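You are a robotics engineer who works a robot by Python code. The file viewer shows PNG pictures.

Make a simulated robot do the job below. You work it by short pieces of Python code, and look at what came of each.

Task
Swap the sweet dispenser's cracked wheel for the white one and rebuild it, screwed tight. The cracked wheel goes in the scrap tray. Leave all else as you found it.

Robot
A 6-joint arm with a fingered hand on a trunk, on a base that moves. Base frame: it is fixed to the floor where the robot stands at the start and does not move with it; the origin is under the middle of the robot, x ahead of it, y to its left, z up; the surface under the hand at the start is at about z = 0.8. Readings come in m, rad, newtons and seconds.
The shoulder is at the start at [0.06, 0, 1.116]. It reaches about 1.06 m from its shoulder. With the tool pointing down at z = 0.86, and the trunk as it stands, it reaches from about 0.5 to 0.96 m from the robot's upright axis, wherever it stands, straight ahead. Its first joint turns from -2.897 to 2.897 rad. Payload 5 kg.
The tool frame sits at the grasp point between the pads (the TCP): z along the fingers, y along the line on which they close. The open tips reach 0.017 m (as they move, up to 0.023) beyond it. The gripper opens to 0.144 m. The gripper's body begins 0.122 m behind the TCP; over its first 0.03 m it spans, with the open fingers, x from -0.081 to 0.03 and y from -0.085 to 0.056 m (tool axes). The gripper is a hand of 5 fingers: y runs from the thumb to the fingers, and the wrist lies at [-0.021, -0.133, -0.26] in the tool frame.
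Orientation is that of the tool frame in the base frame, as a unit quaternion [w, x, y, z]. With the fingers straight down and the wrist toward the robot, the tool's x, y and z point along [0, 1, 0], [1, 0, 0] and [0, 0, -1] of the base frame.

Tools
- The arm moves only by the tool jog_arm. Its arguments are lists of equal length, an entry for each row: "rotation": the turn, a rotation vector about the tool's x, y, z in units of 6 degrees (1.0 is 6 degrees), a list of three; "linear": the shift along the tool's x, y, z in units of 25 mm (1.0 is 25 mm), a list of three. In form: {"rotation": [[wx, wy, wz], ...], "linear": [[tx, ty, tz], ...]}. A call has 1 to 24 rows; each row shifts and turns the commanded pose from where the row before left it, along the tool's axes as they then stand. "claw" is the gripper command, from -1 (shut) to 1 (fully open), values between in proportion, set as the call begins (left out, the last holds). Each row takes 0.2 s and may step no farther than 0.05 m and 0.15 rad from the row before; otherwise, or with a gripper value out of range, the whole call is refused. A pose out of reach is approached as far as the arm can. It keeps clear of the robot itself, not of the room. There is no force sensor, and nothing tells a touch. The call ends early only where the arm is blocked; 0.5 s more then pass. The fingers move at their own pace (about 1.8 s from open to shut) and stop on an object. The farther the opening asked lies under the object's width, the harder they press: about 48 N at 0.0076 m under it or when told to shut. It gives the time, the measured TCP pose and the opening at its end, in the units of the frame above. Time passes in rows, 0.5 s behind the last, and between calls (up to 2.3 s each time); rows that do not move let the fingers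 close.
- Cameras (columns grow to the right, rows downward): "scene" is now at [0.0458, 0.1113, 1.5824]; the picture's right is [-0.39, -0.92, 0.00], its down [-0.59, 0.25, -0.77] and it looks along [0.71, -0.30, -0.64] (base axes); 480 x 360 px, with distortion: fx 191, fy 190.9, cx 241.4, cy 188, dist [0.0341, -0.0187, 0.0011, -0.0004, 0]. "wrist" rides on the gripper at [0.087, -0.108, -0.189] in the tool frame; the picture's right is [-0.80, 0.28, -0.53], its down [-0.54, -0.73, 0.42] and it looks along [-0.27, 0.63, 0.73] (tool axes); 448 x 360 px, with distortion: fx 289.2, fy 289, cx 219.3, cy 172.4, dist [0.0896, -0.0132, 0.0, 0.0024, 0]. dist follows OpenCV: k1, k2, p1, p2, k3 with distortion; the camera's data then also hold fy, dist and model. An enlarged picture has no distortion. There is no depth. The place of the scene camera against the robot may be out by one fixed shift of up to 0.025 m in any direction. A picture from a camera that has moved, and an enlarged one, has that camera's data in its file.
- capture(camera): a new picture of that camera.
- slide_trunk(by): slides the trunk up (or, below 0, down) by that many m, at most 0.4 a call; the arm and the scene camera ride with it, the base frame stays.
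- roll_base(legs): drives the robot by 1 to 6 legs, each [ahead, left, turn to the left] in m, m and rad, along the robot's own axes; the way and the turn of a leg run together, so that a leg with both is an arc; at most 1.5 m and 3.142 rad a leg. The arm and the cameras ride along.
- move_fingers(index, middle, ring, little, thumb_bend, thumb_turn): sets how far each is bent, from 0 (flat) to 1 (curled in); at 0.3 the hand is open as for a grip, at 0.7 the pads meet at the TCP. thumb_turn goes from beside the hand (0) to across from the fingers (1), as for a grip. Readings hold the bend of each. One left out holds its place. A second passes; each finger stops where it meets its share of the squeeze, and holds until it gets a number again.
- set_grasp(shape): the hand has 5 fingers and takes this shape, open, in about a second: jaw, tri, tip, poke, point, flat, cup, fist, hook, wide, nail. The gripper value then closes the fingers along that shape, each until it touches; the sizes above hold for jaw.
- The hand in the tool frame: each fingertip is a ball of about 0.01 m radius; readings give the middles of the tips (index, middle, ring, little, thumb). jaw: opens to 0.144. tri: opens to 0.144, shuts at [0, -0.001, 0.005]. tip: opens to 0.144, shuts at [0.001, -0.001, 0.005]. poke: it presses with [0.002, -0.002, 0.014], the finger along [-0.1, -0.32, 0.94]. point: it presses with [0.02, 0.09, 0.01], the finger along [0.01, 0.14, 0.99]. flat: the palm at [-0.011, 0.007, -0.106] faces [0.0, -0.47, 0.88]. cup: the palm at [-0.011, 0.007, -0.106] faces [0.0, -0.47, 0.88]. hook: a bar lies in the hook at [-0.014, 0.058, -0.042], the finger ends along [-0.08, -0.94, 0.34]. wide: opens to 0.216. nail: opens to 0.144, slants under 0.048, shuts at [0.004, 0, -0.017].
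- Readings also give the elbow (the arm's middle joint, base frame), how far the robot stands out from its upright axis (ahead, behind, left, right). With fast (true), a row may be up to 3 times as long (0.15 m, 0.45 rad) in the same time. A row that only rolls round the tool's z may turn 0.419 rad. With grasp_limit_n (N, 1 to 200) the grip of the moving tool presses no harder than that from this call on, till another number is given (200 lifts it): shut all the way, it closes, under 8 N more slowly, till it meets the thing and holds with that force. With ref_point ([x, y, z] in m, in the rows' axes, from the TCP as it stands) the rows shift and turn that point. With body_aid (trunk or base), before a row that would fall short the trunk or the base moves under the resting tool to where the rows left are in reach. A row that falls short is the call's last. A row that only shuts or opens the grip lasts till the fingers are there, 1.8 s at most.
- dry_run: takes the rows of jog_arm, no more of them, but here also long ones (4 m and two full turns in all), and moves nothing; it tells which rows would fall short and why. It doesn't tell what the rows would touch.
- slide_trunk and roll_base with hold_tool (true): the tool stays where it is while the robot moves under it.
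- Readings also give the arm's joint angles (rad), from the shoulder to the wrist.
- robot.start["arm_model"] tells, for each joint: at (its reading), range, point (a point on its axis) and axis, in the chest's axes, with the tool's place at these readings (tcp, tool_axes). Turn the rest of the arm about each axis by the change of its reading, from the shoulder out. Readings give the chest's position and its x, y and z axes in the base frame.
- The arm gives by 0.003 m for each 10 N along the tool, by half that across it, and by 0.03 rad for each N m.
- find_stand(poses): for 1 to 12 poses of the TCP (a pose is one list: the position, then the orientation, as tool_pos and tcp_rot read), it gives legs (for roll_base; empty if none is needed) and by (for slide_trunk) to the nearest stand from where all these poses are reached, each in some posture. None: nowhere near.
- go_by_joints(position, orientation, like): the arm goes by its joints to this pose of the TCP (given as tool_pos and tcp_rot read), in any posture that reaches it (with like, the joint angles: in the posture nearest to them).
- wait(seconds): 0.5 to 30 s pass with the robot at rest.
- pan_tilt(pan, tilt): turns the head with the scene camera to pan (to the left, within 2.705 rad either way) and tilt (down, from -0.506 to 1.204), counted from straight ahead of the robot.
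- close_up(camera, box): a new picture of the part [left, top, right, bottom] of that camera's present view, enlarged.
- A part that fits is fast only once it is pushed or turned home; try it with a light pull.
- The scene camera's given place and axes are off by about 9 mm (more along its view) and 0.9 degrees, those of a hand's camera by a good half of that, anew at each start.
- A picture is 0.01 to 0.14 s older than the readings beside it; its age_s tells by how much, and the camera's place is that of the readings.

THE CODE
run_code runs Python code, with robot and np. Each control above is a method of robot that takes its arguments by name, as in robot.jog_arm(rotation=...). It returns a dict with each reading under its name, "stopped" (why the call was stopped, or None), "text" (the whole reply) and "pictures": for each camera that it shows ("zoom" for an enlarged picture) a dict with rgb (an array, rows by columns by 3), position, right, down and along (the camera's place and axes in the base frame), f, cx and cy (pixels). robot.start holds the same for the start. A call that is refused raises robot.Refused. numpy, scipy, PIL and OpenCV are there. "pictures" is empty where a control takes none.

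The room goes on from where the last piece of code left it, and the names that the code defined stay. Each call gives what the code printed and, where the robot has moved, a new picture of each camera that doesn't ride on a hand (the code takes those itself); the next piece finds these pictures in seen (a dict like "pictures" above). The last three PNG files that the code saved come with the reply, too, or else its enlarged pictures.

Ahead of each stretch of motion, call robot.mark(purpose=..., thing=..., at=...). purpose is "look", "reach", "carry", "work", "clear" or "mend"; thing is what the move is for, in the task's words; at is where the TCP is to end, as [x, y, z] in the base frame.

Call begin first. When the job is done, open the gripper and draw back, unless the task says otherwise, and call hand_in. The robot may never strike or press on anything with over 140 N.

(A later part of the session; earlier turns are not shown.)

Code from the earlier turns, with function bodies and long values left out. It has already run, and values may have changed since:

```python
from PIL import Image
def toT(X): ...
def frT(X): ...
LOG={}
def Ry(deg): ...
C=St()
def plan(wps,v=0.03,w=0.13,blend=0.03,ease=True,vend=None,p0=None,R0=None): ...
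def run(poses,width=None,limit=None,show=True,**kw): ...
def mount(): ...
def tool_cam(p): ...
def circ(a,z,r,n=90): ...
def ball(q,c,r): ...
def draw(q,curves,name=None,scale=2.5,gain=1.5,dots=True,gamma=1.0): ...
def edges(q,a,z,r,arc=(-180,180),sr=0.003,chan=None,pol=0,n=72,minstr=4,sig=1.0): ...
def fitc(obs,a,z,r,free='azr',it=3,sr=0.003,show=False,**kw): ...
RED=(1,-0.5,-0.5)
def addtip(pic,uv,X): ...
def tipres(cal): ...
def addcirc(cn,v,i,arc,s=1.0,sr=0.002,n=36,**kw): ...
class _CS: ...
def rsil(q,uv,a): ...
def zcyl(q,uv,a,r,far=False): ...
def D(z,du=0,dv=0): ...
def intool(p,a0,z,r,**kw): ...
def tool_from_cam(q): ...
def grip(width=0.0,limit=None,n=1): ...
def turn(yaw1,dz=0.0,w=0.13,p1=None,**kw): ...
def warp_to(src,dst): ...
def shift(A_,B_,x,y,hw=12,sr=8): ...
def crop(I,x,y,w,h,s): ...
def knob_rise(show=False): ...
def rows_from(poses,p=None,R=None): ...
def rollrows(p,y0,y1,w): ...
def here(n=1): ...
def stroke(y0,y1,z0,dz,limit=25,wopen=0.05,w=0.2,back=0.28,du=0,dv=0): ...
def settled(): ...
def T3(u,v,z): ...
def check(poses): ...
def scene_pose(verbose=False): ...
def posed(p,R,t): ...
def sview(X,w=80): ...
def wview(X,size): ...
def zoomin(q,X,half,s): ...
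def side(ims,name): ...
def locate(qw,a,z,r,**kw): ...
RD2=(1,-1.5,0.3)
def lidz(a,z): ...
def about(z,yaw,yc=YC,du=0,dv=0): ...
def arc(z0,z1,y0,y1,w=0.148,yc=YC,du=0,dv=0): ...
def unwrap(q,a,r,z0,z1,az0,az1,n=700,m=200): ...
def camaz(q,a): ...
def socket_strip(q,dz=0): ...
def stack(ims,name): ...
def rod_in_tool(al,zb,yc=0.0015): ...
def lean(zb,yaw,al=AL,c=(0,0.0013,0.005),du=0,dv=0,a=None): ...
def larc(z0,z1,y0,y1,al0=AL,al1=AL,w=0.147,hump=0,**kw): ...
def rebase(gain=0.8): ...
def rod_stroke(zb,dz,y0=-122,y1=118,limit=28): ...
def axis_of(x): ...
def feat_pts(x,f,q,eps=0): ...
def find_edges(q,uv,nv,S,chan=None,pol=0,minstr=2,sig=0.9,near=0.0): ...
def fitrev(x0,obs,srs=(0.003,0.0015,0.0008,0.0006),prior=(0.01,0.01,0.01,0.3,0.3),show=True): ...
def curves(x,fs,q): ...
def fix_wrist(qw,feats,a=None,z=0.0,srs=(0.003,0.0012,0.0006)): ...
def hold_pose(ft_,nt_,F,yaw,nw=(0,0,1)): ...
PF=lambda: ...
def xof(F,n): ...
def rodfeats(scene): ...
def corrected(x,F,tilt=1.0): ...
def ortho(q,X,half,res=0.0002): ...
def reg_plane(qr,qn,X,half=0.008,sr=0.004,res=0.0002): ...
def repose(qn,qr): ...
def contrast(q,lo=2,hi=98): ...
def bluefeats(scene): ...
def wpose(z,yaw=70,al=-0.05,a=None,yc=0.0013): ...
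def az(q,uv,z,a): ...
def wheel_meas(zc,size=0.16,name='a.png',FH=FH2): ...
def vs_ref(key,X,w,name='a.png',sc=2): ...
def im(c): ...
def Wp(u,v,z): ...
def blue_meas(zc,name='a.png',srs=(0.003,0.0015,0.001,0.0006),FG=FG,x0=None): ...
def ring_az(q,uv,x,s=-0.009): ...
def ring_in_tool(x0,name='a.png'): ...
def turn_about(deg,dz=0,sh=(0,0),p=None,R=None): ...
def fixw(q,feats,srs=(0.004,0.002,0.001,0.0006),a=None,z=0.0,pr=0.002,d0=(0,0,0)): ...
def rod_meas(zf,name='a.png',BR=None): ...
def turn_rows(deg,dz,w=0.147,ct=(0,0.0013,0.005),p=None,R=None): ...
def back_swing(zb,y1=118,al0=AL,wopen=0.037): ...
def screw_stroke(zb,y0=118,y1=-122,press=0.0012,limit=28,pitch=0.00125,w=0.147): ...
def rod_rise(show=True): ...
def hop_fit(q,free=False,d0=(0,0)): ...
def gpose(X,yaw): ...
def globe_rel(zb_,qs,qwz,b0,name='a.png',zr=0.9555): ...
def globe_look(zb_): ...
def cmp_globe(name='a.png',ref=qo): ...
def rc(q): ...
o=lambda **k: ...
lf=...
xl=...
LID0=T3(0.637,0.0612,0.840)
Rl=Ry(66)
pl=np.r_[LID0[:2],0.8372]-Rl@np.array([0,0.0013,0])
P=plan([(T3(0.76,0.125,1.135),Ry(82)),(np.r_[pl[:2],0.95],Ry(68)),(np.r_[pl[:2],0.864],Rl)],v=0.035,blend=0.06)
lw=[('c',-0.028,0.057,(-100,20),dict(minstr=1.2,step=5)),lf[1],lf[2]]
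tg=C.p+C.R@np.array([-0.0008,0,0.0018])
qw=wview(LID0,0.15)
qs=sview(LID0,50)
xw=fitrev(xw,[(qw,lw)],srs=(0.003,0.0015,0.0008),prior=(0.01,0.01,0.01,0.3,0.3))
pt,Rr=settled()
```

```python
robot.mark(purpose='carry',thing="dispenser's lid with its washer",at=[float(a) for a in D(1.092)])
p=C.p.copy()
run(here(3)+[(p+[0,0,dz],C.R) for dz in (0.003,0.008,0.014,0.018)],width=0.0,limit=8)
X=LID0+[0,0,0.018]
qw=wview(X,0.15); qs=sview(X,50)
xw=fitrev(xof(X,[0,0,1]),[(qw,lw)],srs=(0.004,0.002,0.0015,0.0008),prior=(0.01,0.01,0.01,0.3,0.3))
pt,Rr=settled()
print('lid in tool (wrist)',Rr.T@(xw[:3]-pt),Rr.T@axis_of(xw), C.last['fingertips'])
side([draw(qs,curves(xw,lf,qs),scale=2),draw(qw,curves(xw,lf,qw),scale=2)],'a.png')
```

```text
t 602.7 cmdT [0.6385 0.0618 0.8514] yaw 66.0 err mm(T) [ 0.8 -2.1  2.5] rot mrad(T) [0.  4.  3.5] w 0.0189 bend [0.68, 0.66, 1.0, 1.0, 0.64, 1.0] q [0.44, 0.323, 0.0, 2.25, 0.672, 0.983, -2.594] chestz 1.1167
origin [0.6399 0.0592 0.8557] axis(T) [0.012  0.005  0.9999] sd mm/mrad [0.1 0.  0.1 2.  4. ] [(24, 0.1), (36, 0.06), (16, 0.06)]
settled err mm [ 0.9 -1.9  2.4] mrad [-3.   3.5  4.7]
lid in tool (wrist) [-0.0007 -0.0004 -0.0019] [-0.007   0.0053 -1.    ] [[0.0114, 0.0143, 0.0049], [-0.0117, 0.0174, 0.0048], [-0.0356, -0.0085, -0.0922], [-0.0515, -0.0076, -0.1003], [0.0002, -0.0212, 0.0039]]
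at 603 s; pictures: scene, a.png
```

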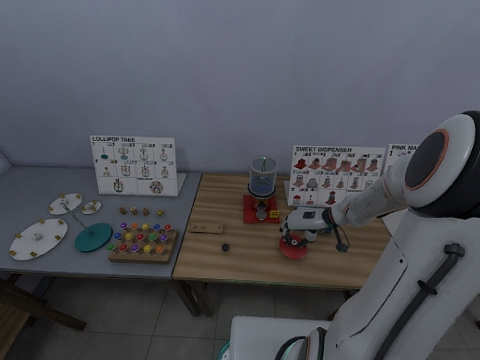

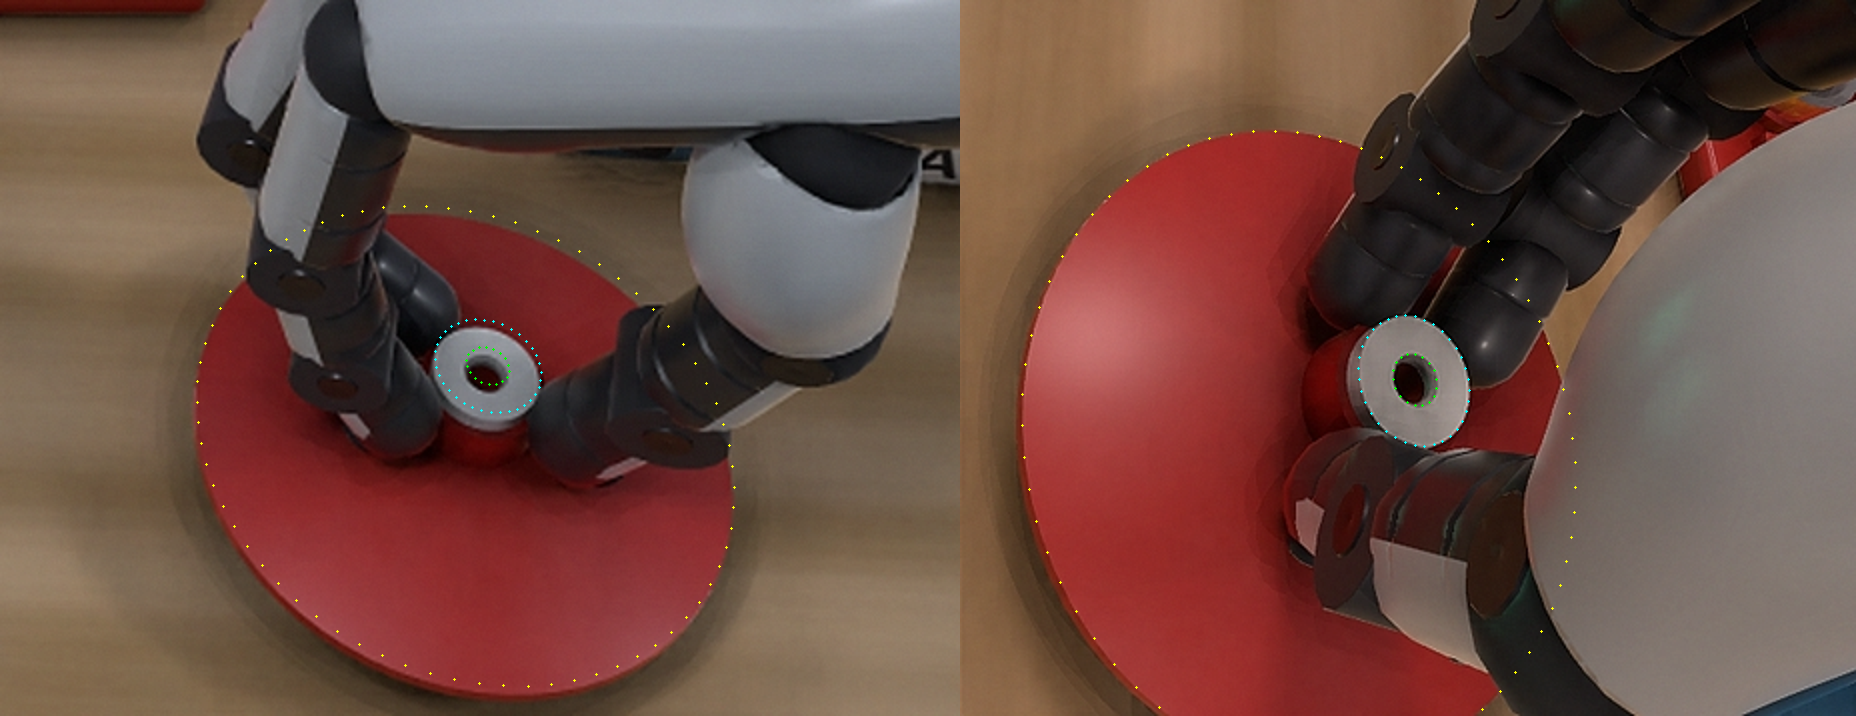

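```python
ftl=np.array([-0.0007,-0.0004,-0.0019]); ntl=np.array([-0.007,0.005,-1.0])
Rg=Ry(90); tg=D(1.156)-Rg@ftl
P=plan([(T3(0.645,0.065,0.95),Ry(69)),(T3(0.745,0.118,1.162),Ry(82)),(np.r_[tg[:2],1.160],Rg),(tg,Rg)],v=0.026,blend=0.06)
check(P); print([np.round(toT(p),3).tolist() for p,R in P[-10:]])
run(P,width=0.0,limit=8)
scene_pose()
X=D(1.156)
qw=wview(D(1.14),0.17); qs=sview(D(1.12),50)
xw=fitrev(xof(C.p+C.R@ftl,[0,0,1]),[(qw,lw)],srs=(0.004,0.002,0.0015,0.0008),prior=(0.01,0.01,0.01,0.3,0.3))
pt,Rr=settled()
print('lid in tool (wrist)',Rr.T@(xw[:3]-pt),Rr.T@axis_of(xw))
side([draw(qs,curves(xw,lf,qs),scale=2),draw(qw,curves(xw,lf,qw),scale=2)],'a.png')
```

```text
rows 21 ik err 0.0000 lo [ 0.07  0.11  0.    0.88 -0.01  1.   -2.58] hi [ 0.44  0.67  0.    2.25  0.66  1.99 -2.27]
[[0.725, 0.107, 1.118], [0.737, 0.114, 1.136], [0.752, 0.122, 1.149], [0.77, 0.132, 1.157], [0.79, 0.143, 1.161], [0.812, 0.155, 1.161], [0.834, 0.167, 1.161], [0.856, 0.179, 1.16], [0.875, 0.189, 1.16], [0.877, 0.191, 1.154]]
t 607.4 cmdT [0.8772 0.1907 1.1541] yaw 90.0 err mm(T) [ 1.9 -1.8  1.5] rot mrad(T) [-3.6  7.4  2.3] w 0.0159 bend [0.67, 0.66, 1.0, 1.0, 0.65, 1.0] q [0.07, 0.677, 0.0, 0.864, -0.024, 2.007, -2.271] chestz 1.1154
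origin [0.8774 0.1883 1.159 ] axis(T) [-0.0298  0.0646  0.9975] sd mm/mrad [0.1 0.1 0.2 4.6 4.8] [(23, 0.58), (36, 0.24), (17, 0.15)]
settled err mm [ 0.6 -1.   1.4] mrad [-5.1  6.5  0.5]
lid in tool (wrist) [ 0.0005 -0.0014 -0.0036] [ 0.0362  0.0595 -0.9976]
at 607 s; pictures: scene, a.png
```

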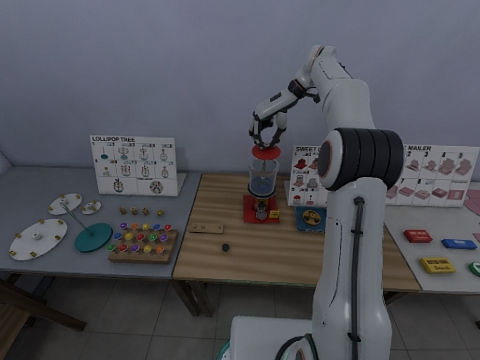

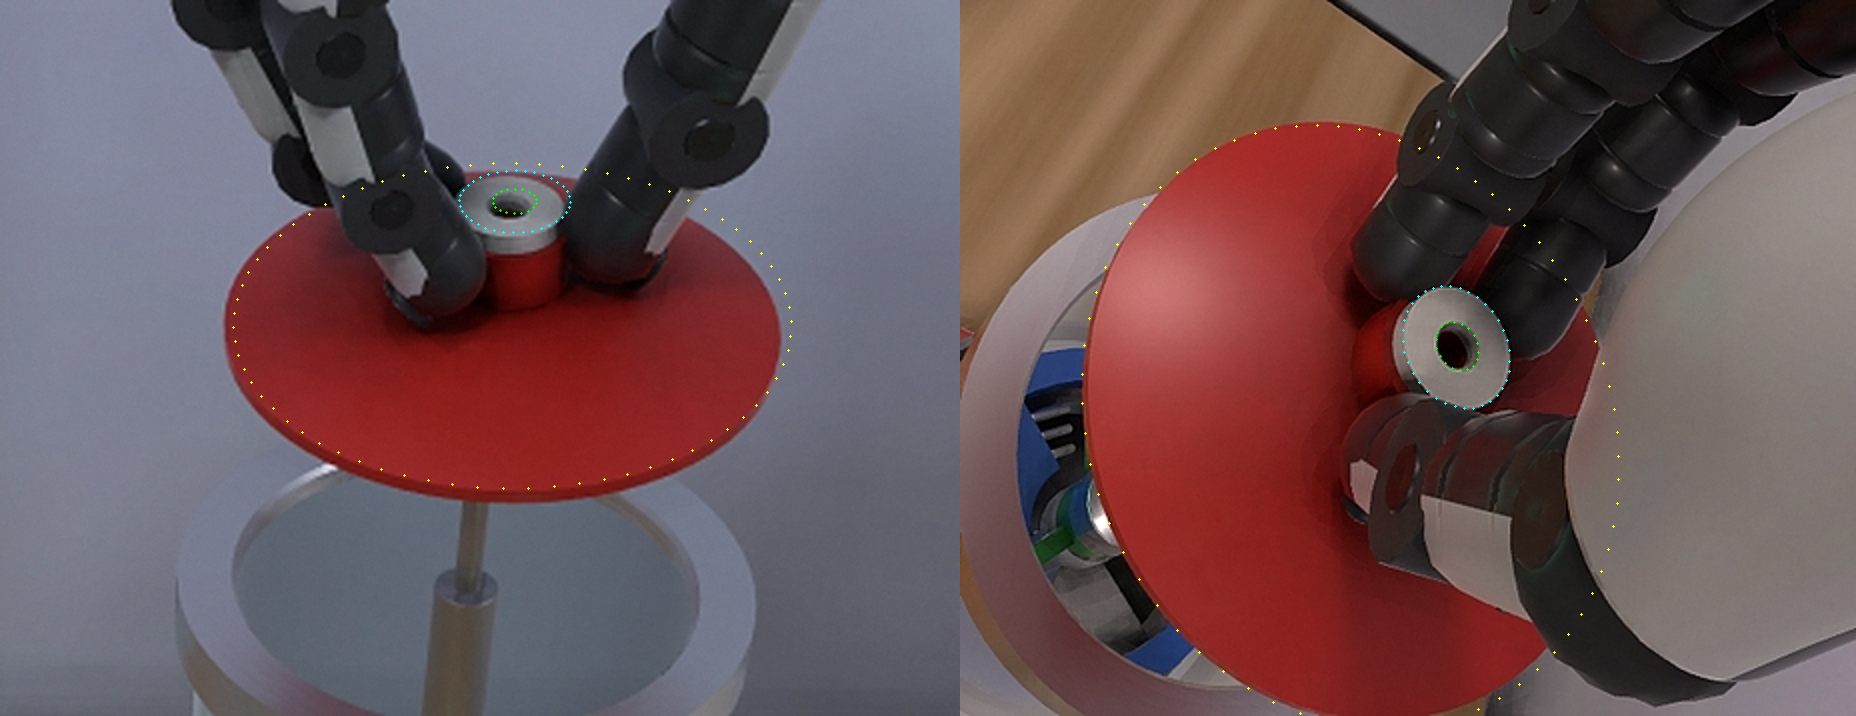

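```python
qs=sview(D(1.125),40); qw=wview(D(1.13),0.17)
oc=lambda **k: dict(minstr=1.5,step=4,chan=RD2,pol=-1,**k)
print(RED,RD2)
ls=[('c',-0.031,0.057,(-70,70),oc()),('c',-0.028,0.057,[(100,125),(-125,-100)],oc())]
lw2=[('c',-0.031,0.057,(-40,55),oc()),('c',-0.028,0.057,[(-120,-80)],oc())]
x0=xof(T3(0.877,0.1893,1.157),[0,0,1])
xs=fitrev(x0,[(qs,ls)],srs=(0.003,0.002,0.001,0.0006))
xw=fitrev(x0,[(qw,lw2)],srs=(0.003,0.002,0.001,0.0006))
xb=fitrev(x0,[(qs,ls),(qw,lw2)],srs=(0.003,0.002,0.001,0.0006))
for x in (xs,xw,xb): print('rim centre',toT(x[:3]-0.028*axis_of(x)))
wf=[('c',0,0.011,(-180,180),dict(minstr=1.5,step=10)),('c',0,0.0044,(-180,180),dict(minstr=1.5,step=20))]
wfs=[('c',0,0.011,(110,250),dict(minstr=1.5,step=8)),('c',0,0.0044,(-90,90),dict(minstr=1.5,step=15)),('c',-0.004,0.011,(-60,60),dict(minstr=1.5,step=8))]
wb=fitrev(xb,[(qs,wfs),(qw,wf)],srs=(0.0015,0.001,0.0006),prior=(0.01,0.01,0.01,0.003,0.003))
side([draw(qs,curves(xb,ls,qs)+curves(wb,wfs,qs),scale=2),draw(qw,curves(xb,lw2,qw)+curves(wb,wf,qw),scale=2)],'a.png')
```

```text
(1, -0.5, -0.5) (1, -1.5, 0.3)
origin [0.8767 0.1894 1.1583] axis(T) [-0.0186  0.0323  0.9993] sd mm/mrad [0.4 0.2 0.3 1.1 1.5] [(35, 0.07), (14, 0.03)]
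origin [0.8791 0.1898 1.1554] axis(T) [-0.0122  0.0275  0.9995] sd mm/mrad [ 0.5  0.1  1.1  9.1 10.5] [(22, 0.09), (10, 0.02)]
origin [0.8785 0.1893 1.1572] axis(T) [-0.0236  0.0343  0.9991] sd mm/mrad [0.1 0.  0.1 1.1 1.2] [(35, 0.14), (14, 0.2), (21, 0.23), (10, 0.08)]
rim centre [0.8773 0.1884 1.1304]
rim centre [0.8794 0.189  1.1274]
rim centre [0.8792 0.1884 1.1292]
origin [0.8782 0.1894 1.1573] axis(T) [-0.0174  0.0366  0.9992] sd mm/mrad [0.  0.  0.  2.2 3.6] [(18, 0.09), (12, 0.2), (13, 0.19), (36, 0.07), (17, 0.11)]
at 607 s; pictures: a.png
```

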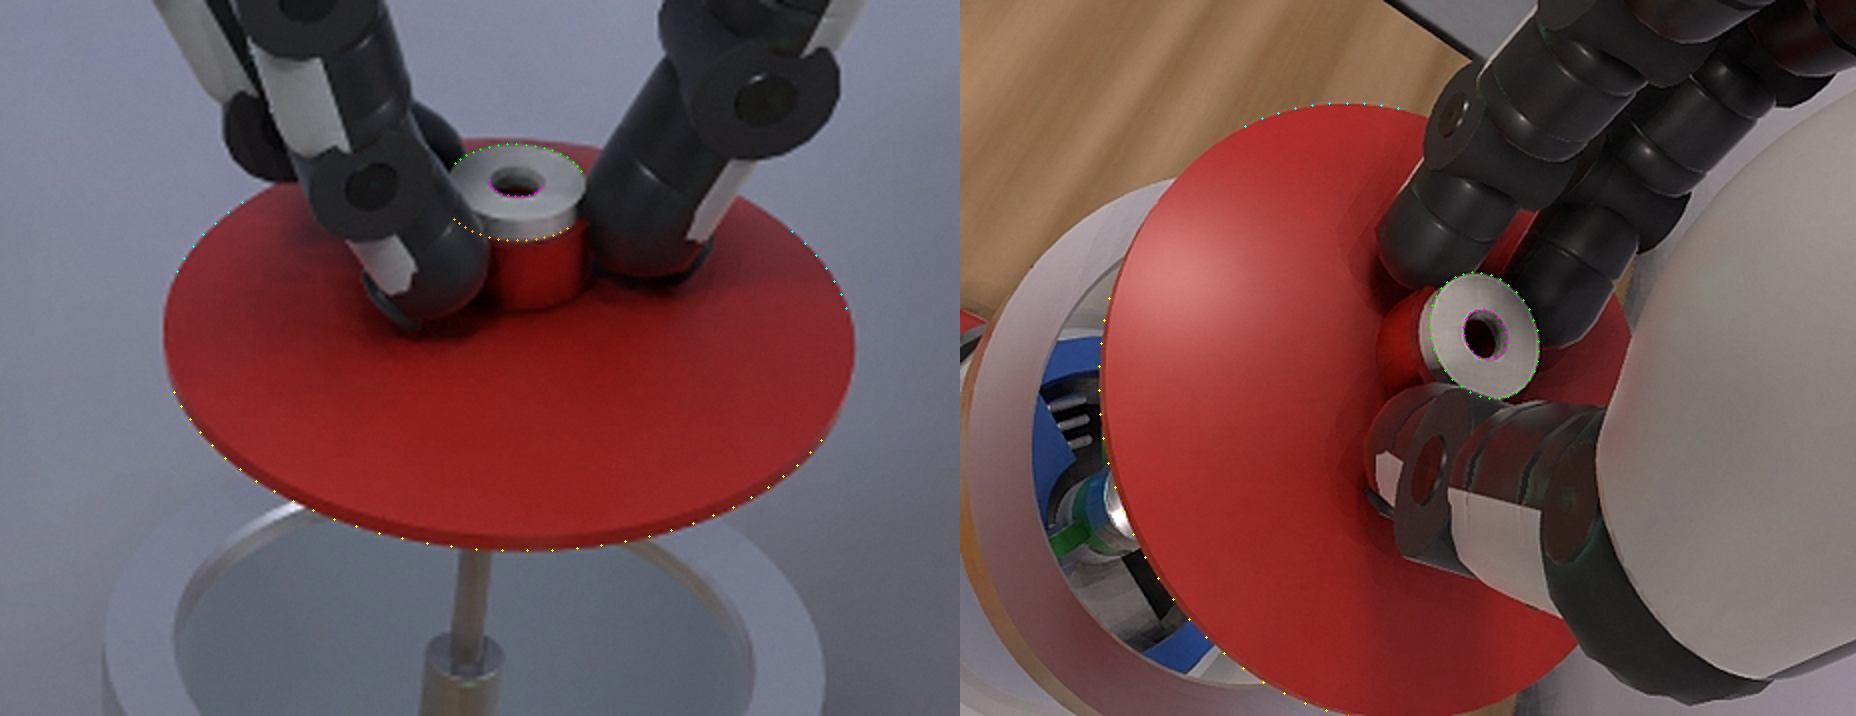

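```python
xx=xof(T3(0.878,0.1894,1.1573),frT(np.array([-0.021,0.033,0.9992])) if False else axis_of(xb))
p,R=corrected(xx,D(1.142),1.0)
run(plan([(p,R)],v=0.006,w=0.02),width=0.0,limit=8)
def lidfit(z,show=True):
    global qs,qw,xs,xw,xb,wb,xrs,xrw
    scene_pose()
    qs=sview(D(z-0.04),44); qw=wview(D(z-0.035),0.19)
    x0=xof(D(z),[0,0,1])
    xs=fitrev(x0,[(qs,ls)],srs=(0.003,0.002,0.001,0.0006))
    xw=fitrev(x0,[(qw,lw2)],srs=(0.003,0.002,0.001,0.0006))
    xb=fitrev(x0,[(qs,ls),(qw,lw2)],srs=(0.003,0.002,0.001,0.0006))
    wb=fitrev(xb,[(qs,wfs),(qw,wf)],srs=(0.0015,0.001,0.0006),prior=(0.01,0.01,0.01,0.003,0.003))
    r1=[('c',0,0.063,(-60,60),o()),('c',0,0.051,(-50,50),o()),('c',-0.014,0.063,(-60,60),o())]
    r2=[('c',0,0.063,(-50,40),o()),('c',0,0.051,(-40,30),o()),('c',-0.014,0.063,(-35,35),o())]
    xr=xof(T3(0.877,0.190,1.0637),[0,0,1]);pr_=(0.01,0.01,0.00003,0.0003,0.0003)
    print('ring:');xrs=fitrev(xr,[(qs,r1)],srs=(0.0015,0.001,0.0006),prior=pr_);xrw=fitrev(xr,[(qw,r2)],srs=(0.002,0.001,0.0006),prior=pr_)
    side([draw(qs,curves(xb,ls,qs)+curves(wb,wfs,qs)+curves(xrs,r1,qs),scale=2),draw(qw,curves(xb,lw2,qw)+curves(wb,wf,qw)+curves(xrw,r2,qw),scale=2)],'a.png')
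lidfit(1.142)
```

```text
t 609.2 cmdT [0.8771 0.1916 1.1389] yaw 90.0 err mm(T) [ 0.9 -0.6  0.6] rot mrad(T) [-2.6  1.2  2.3] w 0.0164 bend [0.67, 0.66, 1.0, 1.0, 0.65, 1.0] q [0.08, 0.689, 0.0, 0.897, 0.019, 1.99, -2.285] chestz 1.1153
origin [0.8773 0.1904 1.1413] axis(T) [ 0.0342 -0.0225  0.9992] sd mm/mrad [0.5 0.3 0.4 1.2 1.6] [(35, 0.04), (14, 0.04)]
origin [0.878  0.1905 1.1394] axis(T) [ 0.0388 -0.0248  0.9989] sd mm/mrad [ 0.4  0.1  0.9  7.9 10.3] [(24, 0.14), (10, 0.04)]
origin [0.8779 0.1902 1.1407] axis(T) [ 0.0372 -0.0202  0.9991] sd mm/mrad [0.1 0.1 0.1 1.1 2.3] [(35, 0.12), (14, 0.73), (24, 0.3), (10, 0.39)]
origin [0.8775 0.1902 1.141 ] axis(T) [ 0.0375 -0.0197  0.9991] sd mm/mrad [0.1 0.  0.1 2.3 2.3] [(16, 0.62), (12, 0.31), (10, 0.45), (34, 0.18), (16, 0.16)]
ring:
origin [0.8776 0.19   1.0637] axis(T) [ 0. -0.  1.] sd mm/mrad [0.1 0.  0.  0.2 0.2] [(16, 0.1), (25, 0.09), (5, 0.15)]
origin [0.8774 0.1896 1.0637] axis(T) [0. 0. 1.] sd mm/mrad [0.  0.1 0.  0.2 0.2] [(23, 0.09), (18, 1.1), (18, 0.07)]
at 609 s; pictures: scene, a.png
```

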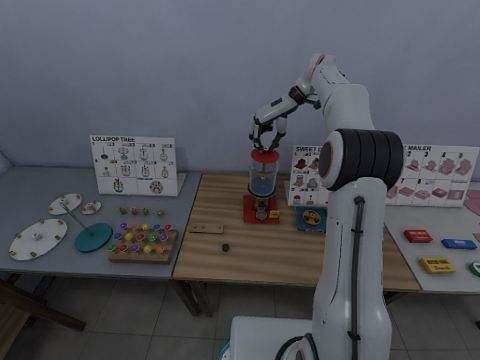

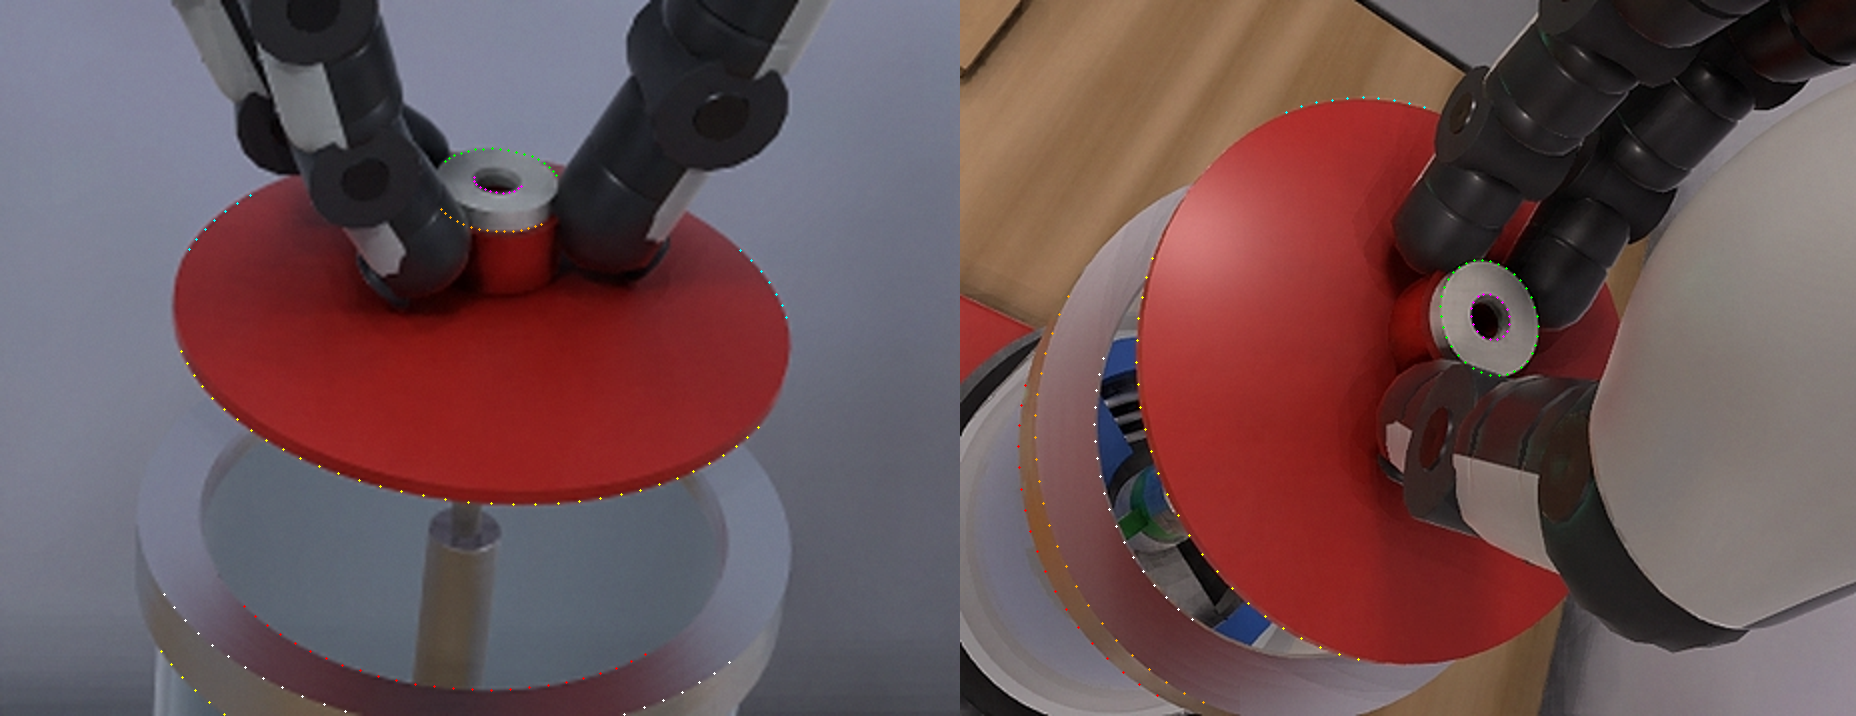

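```python
xx=xof(T3(0.8778,0.1902,1.141),axis_of(xb))
p,R=corrected(xx,D(1.1405,0.0002,0),0.85)
run([(p,R),(p+[0,0,-0.003],R),(p+[0,0,-0.0065],R),(p+[0,0,-0.009],R)])
lidfit(1.132)
```

```text
t 610.3 cmdT [0.8775 0.1916 1.1293] yaw 90.0 err mm(T) [-0.6 -1.5  1.2] rot mrad(T) [-2.2  4.9  2. ] w 0.0164 bend [0.67, 0.66, 1.0, 1.0, 0.65, 1.0] q [0.077, 0.661, 0.0, 0.958, 0.04, 1.916, -2.279] chestz 1.1153
origin [0.8777 0.1899 1.1324] axis(T) [ 0.0108 -0.006   0.9999] sd mm/mrad [0.5 0.3 0.4 1.3 1.7] [(34, 0.07), (14, 0.04)]
origin [0.8789 0.1898 1.1296] axis(T) [ 0.019  -0.0149  0.9997] sd mm/mrad [ 0.4  0.1  1.   9.  10.4] [(24, 0.09), (10, 0.03)]
origin [0.8787 0.1895 1.1312] axis(T) [0.0254 0.0024 0.9997] sd mm/mrad [0.1 0.1 0.1 1.3 2.4] [(34, 0.16), (7, 0.5), (24, 0.3), (10, 0.3)]
origin [0.8781 0.1894 1.1318] axis(T) [0.0244 0.0017 0.9997] sd mm/mrad [0.1 0.  0.1 2.3 2.6] [(16, 0.68), (11, 0.67), (11, 0.32), (34, 0.17), (16, 0.17)]
ring:
origin [0.8781 0.1899 1.0637] axis(T) [ 0.0001 -0.      1.    ] sd mm/mrad [0.1 0.  0.  0.2 0.2] [(30, 0.14), (25, 0.08), (12, 0.18)]
origin [0.8774 0.1895 1.0637] axis(T) [0. 0. 1.] sd mm/mrad [0.  0.1 0.  0.2 0.2] [(23, 0.08), (18, 0.77), (18, 0.12)]
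at 610 s; pictures: scene, a.png
```

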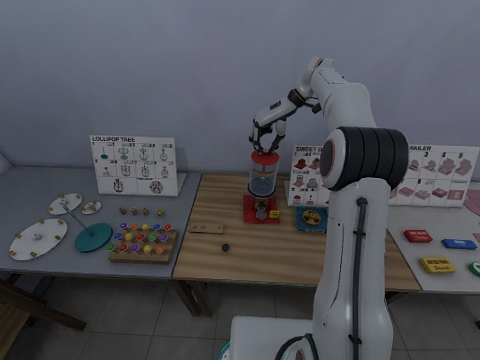

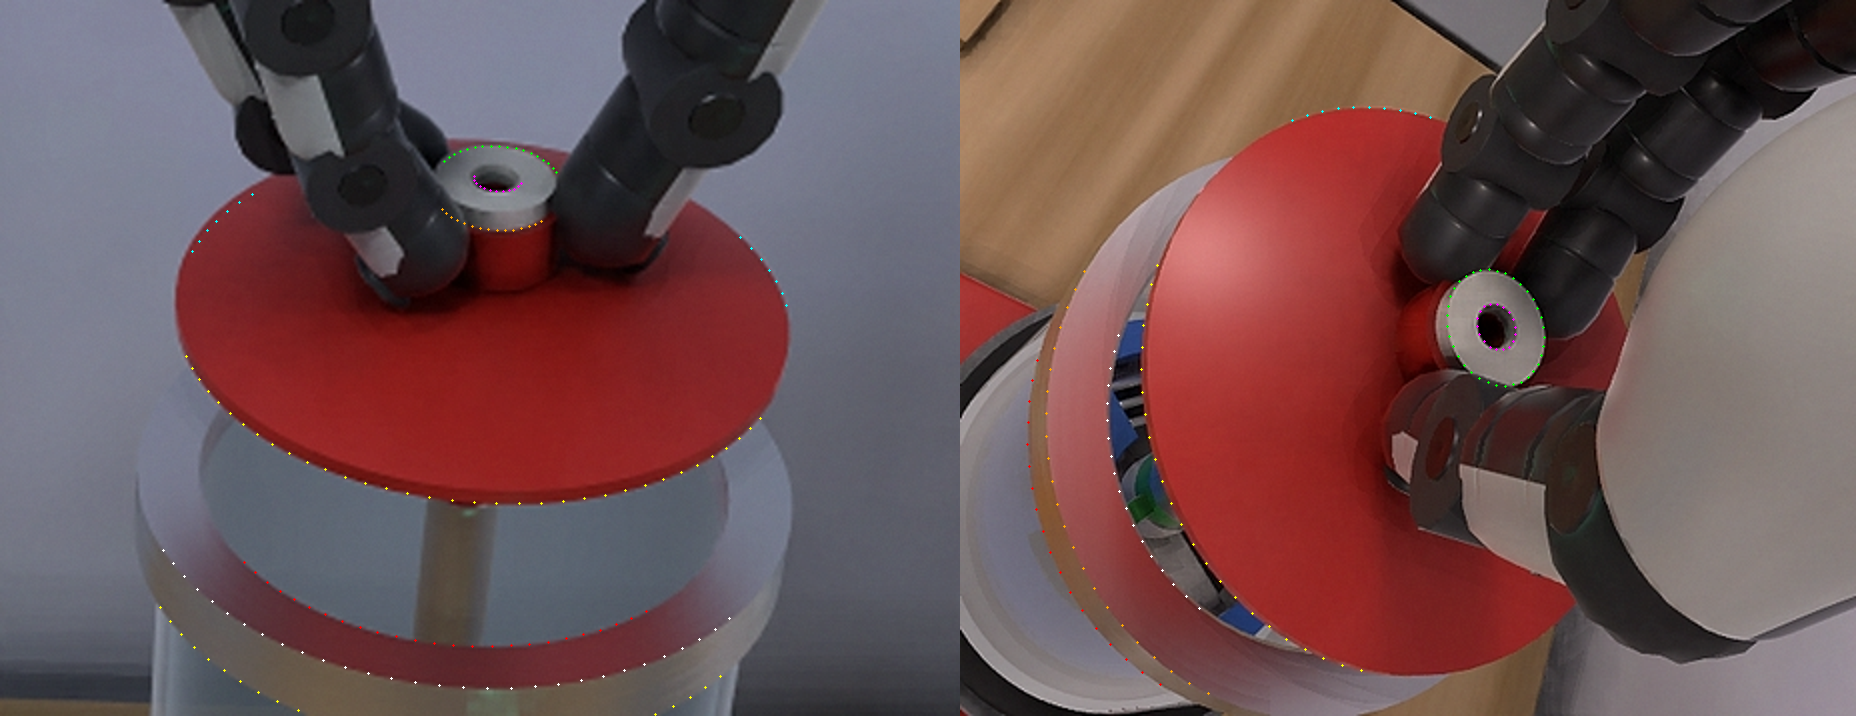

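```python
p=C.p+T3(-0.0001,0.0004,0)-T3(0,0,0);R=C.R
run([(p+[0,0,-dz],R) for dz in (0.002,0.005,0.008,0.0105,0.012)])
lidfit(1.120)
```

```text
t 611.6 cmdT [0.8774 0.192  1.1173] yaw 90.0 err mm(T) [ 1.5 -2.2  0.2] rot mrad(T) [-4.2  4.5  2. ] w 0.0164 bend [0.67, 0.66, 1.0, 1.0, 0.65, 1.0] q [0.075, 0.66, 0.0, 0.99, 0.058, 1.883, -2.281] chestz 1.1153
origin [0.8779 0.1905 1.1202] axis(T) [ 0.0118 -0.0058  0.9999] sd mm/mrad [0.5 0.3 0.4 1.3 1.8] [(35, 0.06), (14, 0.05)]
origin [0.8791 0.1904 1.1179] axis(T) [ 0.0169 -0.0146  0.9997] sd mm/mrad [ 0.4  0.1  0.8  7.8 10.2] [(24, 0.09), (10, 0.04)]
origin [0.8788 0.1902 1.1194] axis(T) [ 0.0115 -0.0049  0.9999] sd mm/mrad [0.1 0.1 0.1 1.1 2.7] [(35, 0.18), (14, 0.39), (24, 0.45), (10, 0.25)]
origin [0.8788 0.1904 1.1194] axis(T) [ 0.0119 -0.0049  0.9999] sd mm/mrad [0.1 0.  0.1 2.3 2.2] [(18, 0.15), (12, 0.09), (11, 0.31), (35, 0.17), (16, 0.14)]
ring:
origin [0.878  0.1899 1.0637] axis(T) [ 0.0001 -0.      1.    ] sd mm/mrad [0.  0.  0.  0.2 0.2] [(30, 0.17), (25, 0.05), (30, 0.13)]
origin [0.8776 0.1895 1.0637] axis(T) [0. 0. 1.] sd mm/mrad [0.  0.1 0.  0.2 0.2] [(23, 0.09), (18, 1.06), (18, 0.15)]
at 612 s; pictures: scene, a.png
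```

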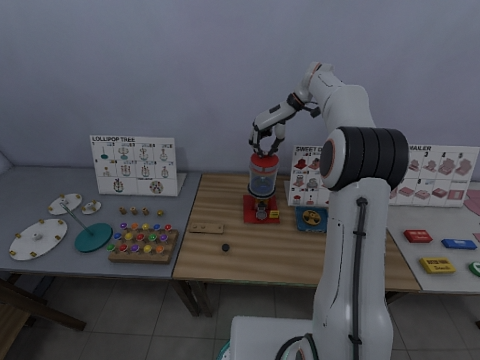

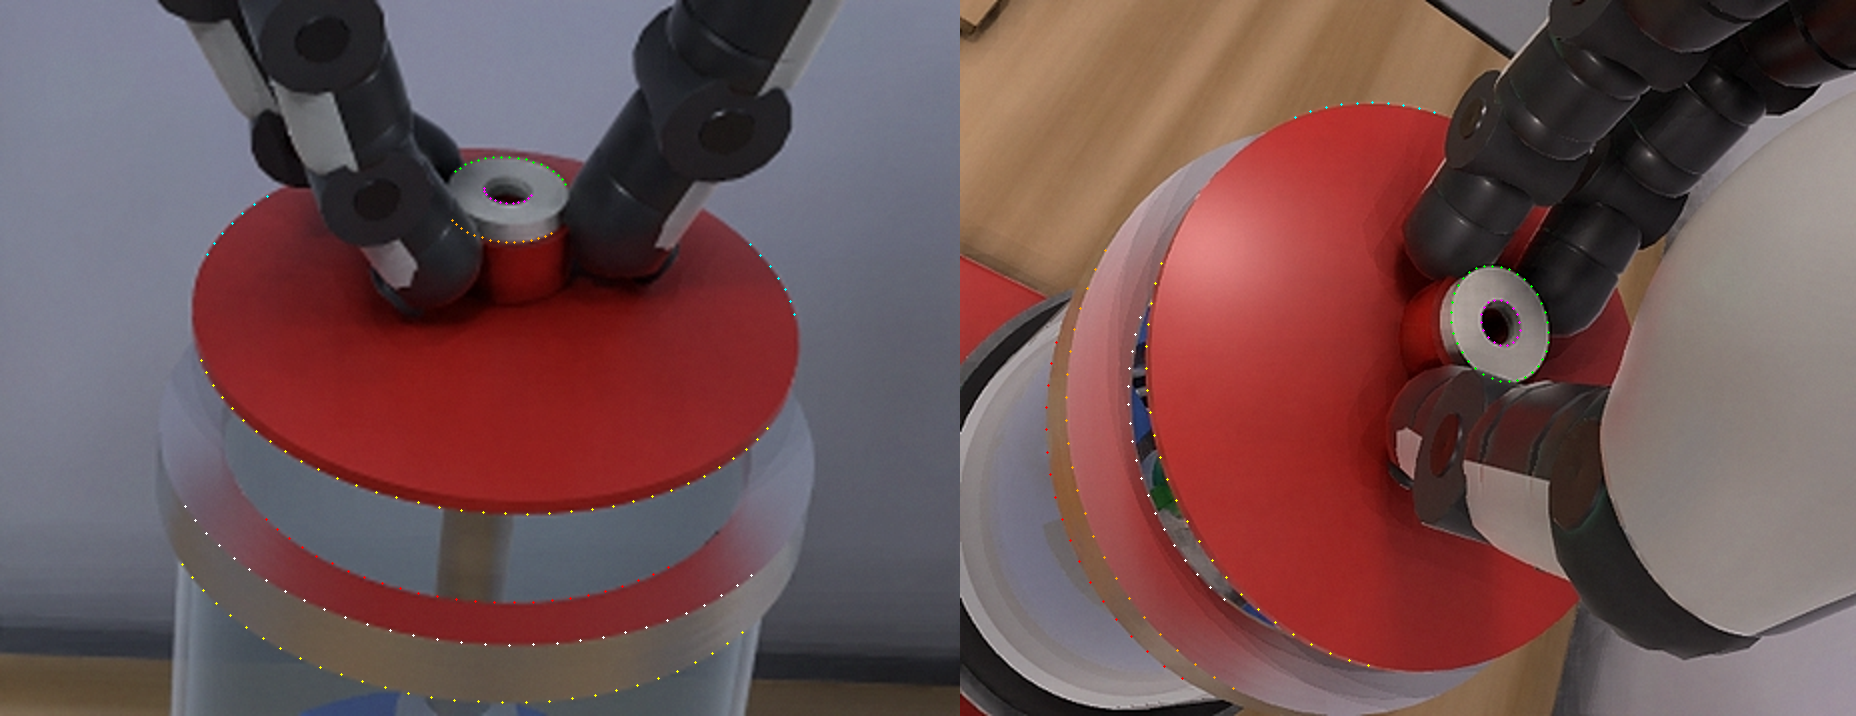

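```python
p=C.p+T3(-0.0003,-0.0001,0)-T3(0,0,0);R=C.R
run([(p+[0,0,-dz],R) for dz in (0.002,0.0055,0.009,0.012,0.0145,0.0155)])
lidfit(1.1045)
```

```text
t 613.0 cmdT [0.8771 0.1919 1.1018] yaw 90.0 err mm(T) [ 0.7 -0.5  0.5] rot mrad(T) [-2.2  4.9  2. ] w 0.0173 bend [0.67, 0.66, 1.0, 1.0, 0.64, 1.0] q [0.075, 0.656, 0.0, 1.033, 0.08, 1.84, -2.285] chestz 1.1153
origin [0.8775 0.1908 1.1041] axis(T) [-0.0091  0.0121  0.9999] sd mm/mrad [0.7 0.4 0.6 1.9 2.3] [(31, 0.11), (14, 0.06)]
origin [0.8776 0.1904 1.1068] axis(T) [-0.0422  0.0437  0.9982] sd mm/mrad [ 0.5  0.1  1.   8.8 11.9] [(24, 0.3), (10, 0.09)]
origin [0.879  0.1907 1.103 ] axis(T) [-0.0135  0.0139  0.9998] sd mm/mrad [0.1 0.1 0.1 1.3 1.4] [(31, 0.12), (14, 0.16), (22, 0.52), (10, 0.06)]
origin [0.8794 0.1902 1.1028] axis(T) [-0.0134  0.0126  0.9998] sd mm/mrad [0.1 0.  0.1 2.8 2.1] [(18, 0.09), (11, 0.22), (11, 0.12), (34, 0.17), (18, 0.13)]
ring:
origin [0.8775 0.19   1.0637] axis(T) [ 0. -0.  1.] sd mm/mrad [0.  0.  0.  0.2 0.2] [(30, 0.1), (25, 0.09), (30, 0.15)]
origin [0.8788 0.1892 1.0637] axis(T) [0. 0. 1.] sd mm/mrad [0.  0.1 0.  0.2 0.2] [(23, 0.06), 0, (18, 0.06)]
at 613 s; pictures: scene, a.png
```

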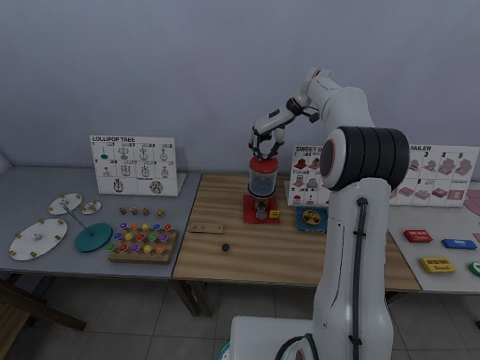

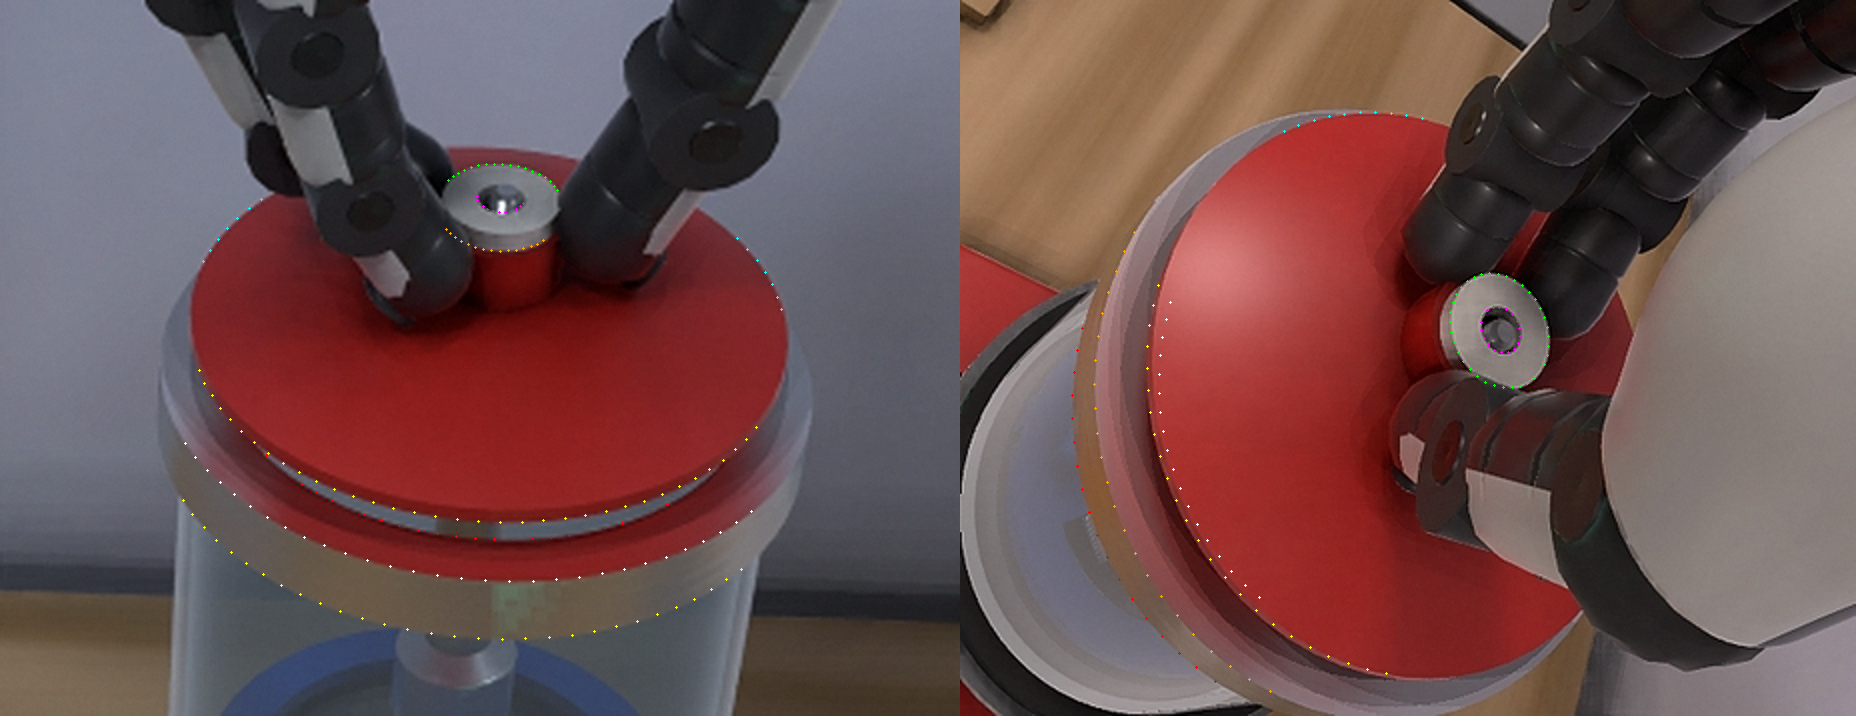

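```python
p=C.p+T3(-0.0002,-0.0003,0)-T3(0,0,0);R=C.R
run([(p+[0,0,-dz],R) for dz in (0.002,0.0045,0.007,0.009,0.0102)])
lidfit(1.0945)
```

```text
t 614.2 cmdT [0.8769 0.1916 1.0916] yaw 90.0 err mm(T) [-0.7 -0.   2.9] rot mrad(T) [-2.2  4.9  2. ] w 0.0174 bend [0.67, 0.66, 1.0, 1.0, 0.64, 1.0] q [0.075, 0.66, 0.0, 1.052, 0.093, 1.815, -2.286] chestz 1.1154
origin [0.8832 0.1899 1.0928] axis(T) [ 0.0258 -0.0022  0.9997] sd mm/mrad [0.7 0.4 0.6 1.5 2.3] [(35, 0.17), (14, 0.06)]
origin [0.8779 0.1914 1.0974] axis(T) [-0.0334  0.0351  0.9988] sd mm/mrad [ 0.5  0.1  1.1  9.4 13. ] [(24, 0.4), (10, 0.08)]
origin [0.8807 0.1903 1.0947] axis(T) [ 0.033  -0.0011  0.9995] sd mm/mrad [0.1 0.1 0.1 1.4 1.5] [(35, 0.26), (14, 0.11), (5, 1.35), (10, 0.14)]
origin [0.8789 0.1904 1.0946] axis(T) [-0.0024 -0.0142  0.9999] sd mm/mrad [0.1 0.  0.1 3.6 8.2] [(17, 0.55), (12, 0.78), (12, 0.86), (33, 0.14), (16, 0.19)]
ring:
origin [0.8775 0.1902 1.0637] axis(T) [ 0. -0.  1.] sd mm/mrad [0.1 0.1 0.  0.2 0.2] [(30, 0.18), 0, (30, 0.14)]
origin [0.8784 0.1905 1.0637] axis(T) [-0. -0.  1.] sd mm/mrad [0.  0.1 0.  0.2 0.2] [(23, 0.08), 0, (17, 0.07)]
at 614 s; pictures: scene, a.png
```

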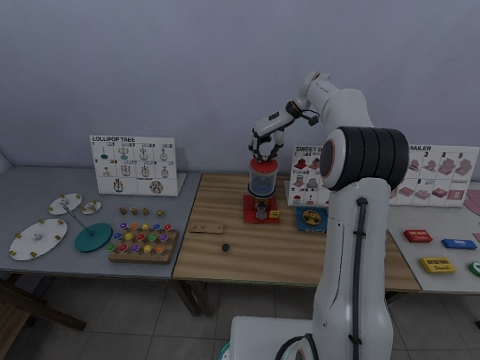

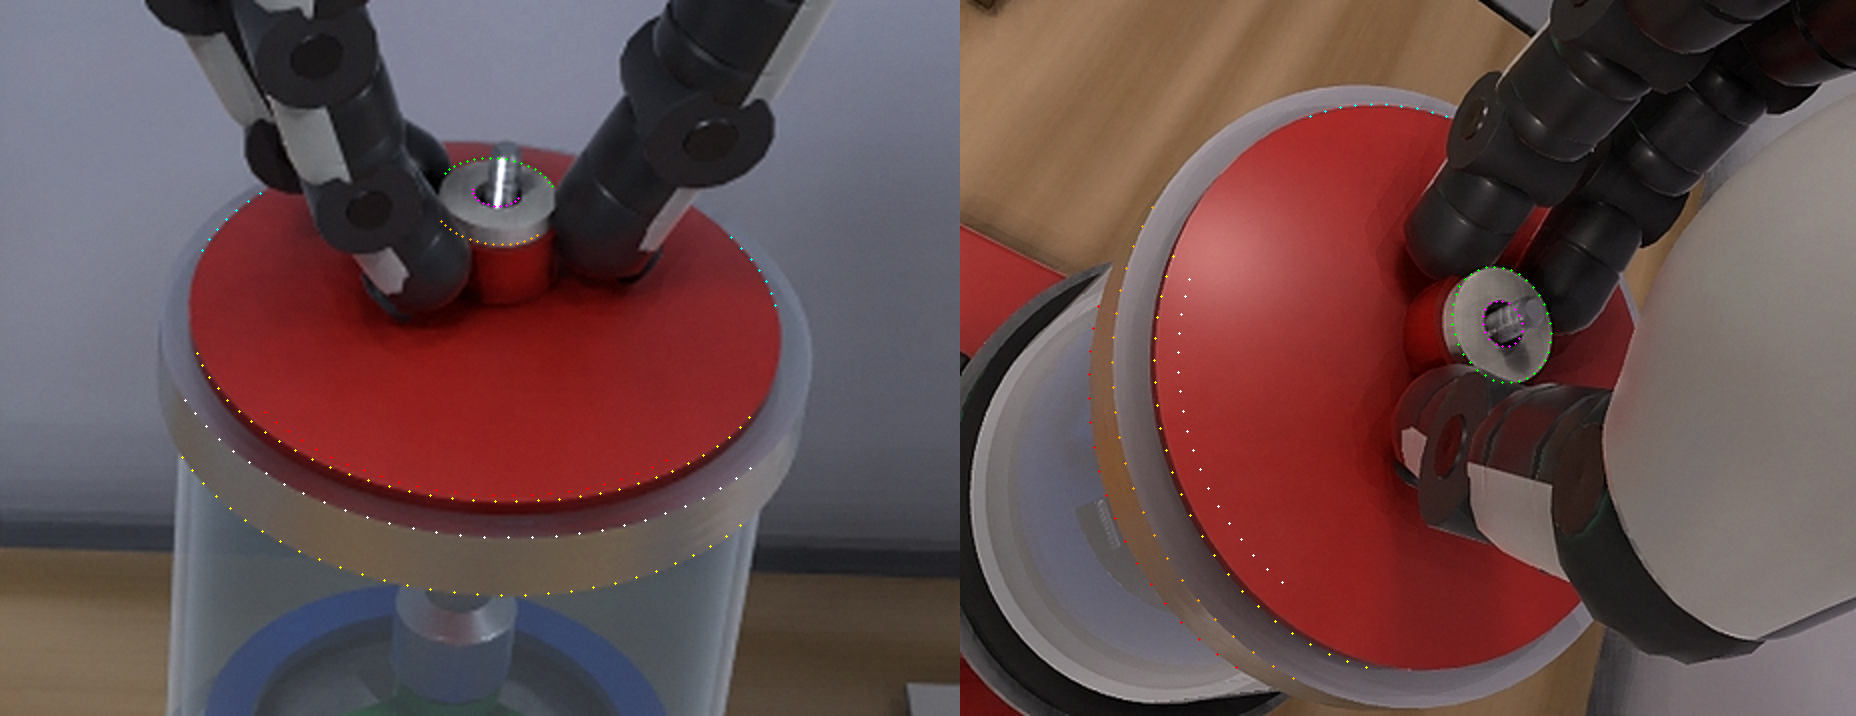

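```python
def cmp_start(x0=150,y0=5,w=190,h=150,s=5,name='a.png',gain=1.3):
    p=robot.close_up(camera='scene',box=[224,147,304,207])['pictures']['zoom'];A_=LOG['s1']['z'][0];B_=warp_to(p,A_)
    Image.fromarray(np.clip(np.hstack([crop(A_['rgb'],x0,y0,w,h,s),crop(B_,x0,y0,w,h,s)])*gain,0,255).astype(np.uint8)).save(name)
    return A_['rgb'],B_
A1,B1=cmp_start()
for nm,(x_,y_) in dict(ref1=(428,40),ref2=(420,150),ref3=(412,253),lidL=(178,92),lidNL=(200,118),lidR=(305,105),lidNR=(285,127),sock=(232,188)).items(): print(nm,shift(A1,B1,x_,y_))
```

```text
ref1 (0.98, -0.09, 0.995)
ref2 (0.92, -0.02, 0.996)
ref3 (0.83, 0.12, 0.989)
lidL (-3.95, 3.28, 0.603)
lidNL (nan, nan, 0.8583894968032837)
lidR (nan, nan, 0.7772116661071777)
lidNR (2.03, -1.04, 0.827)
sock (0.57, 0.16, 0.97)
at 614 s; pictures: a.png
```

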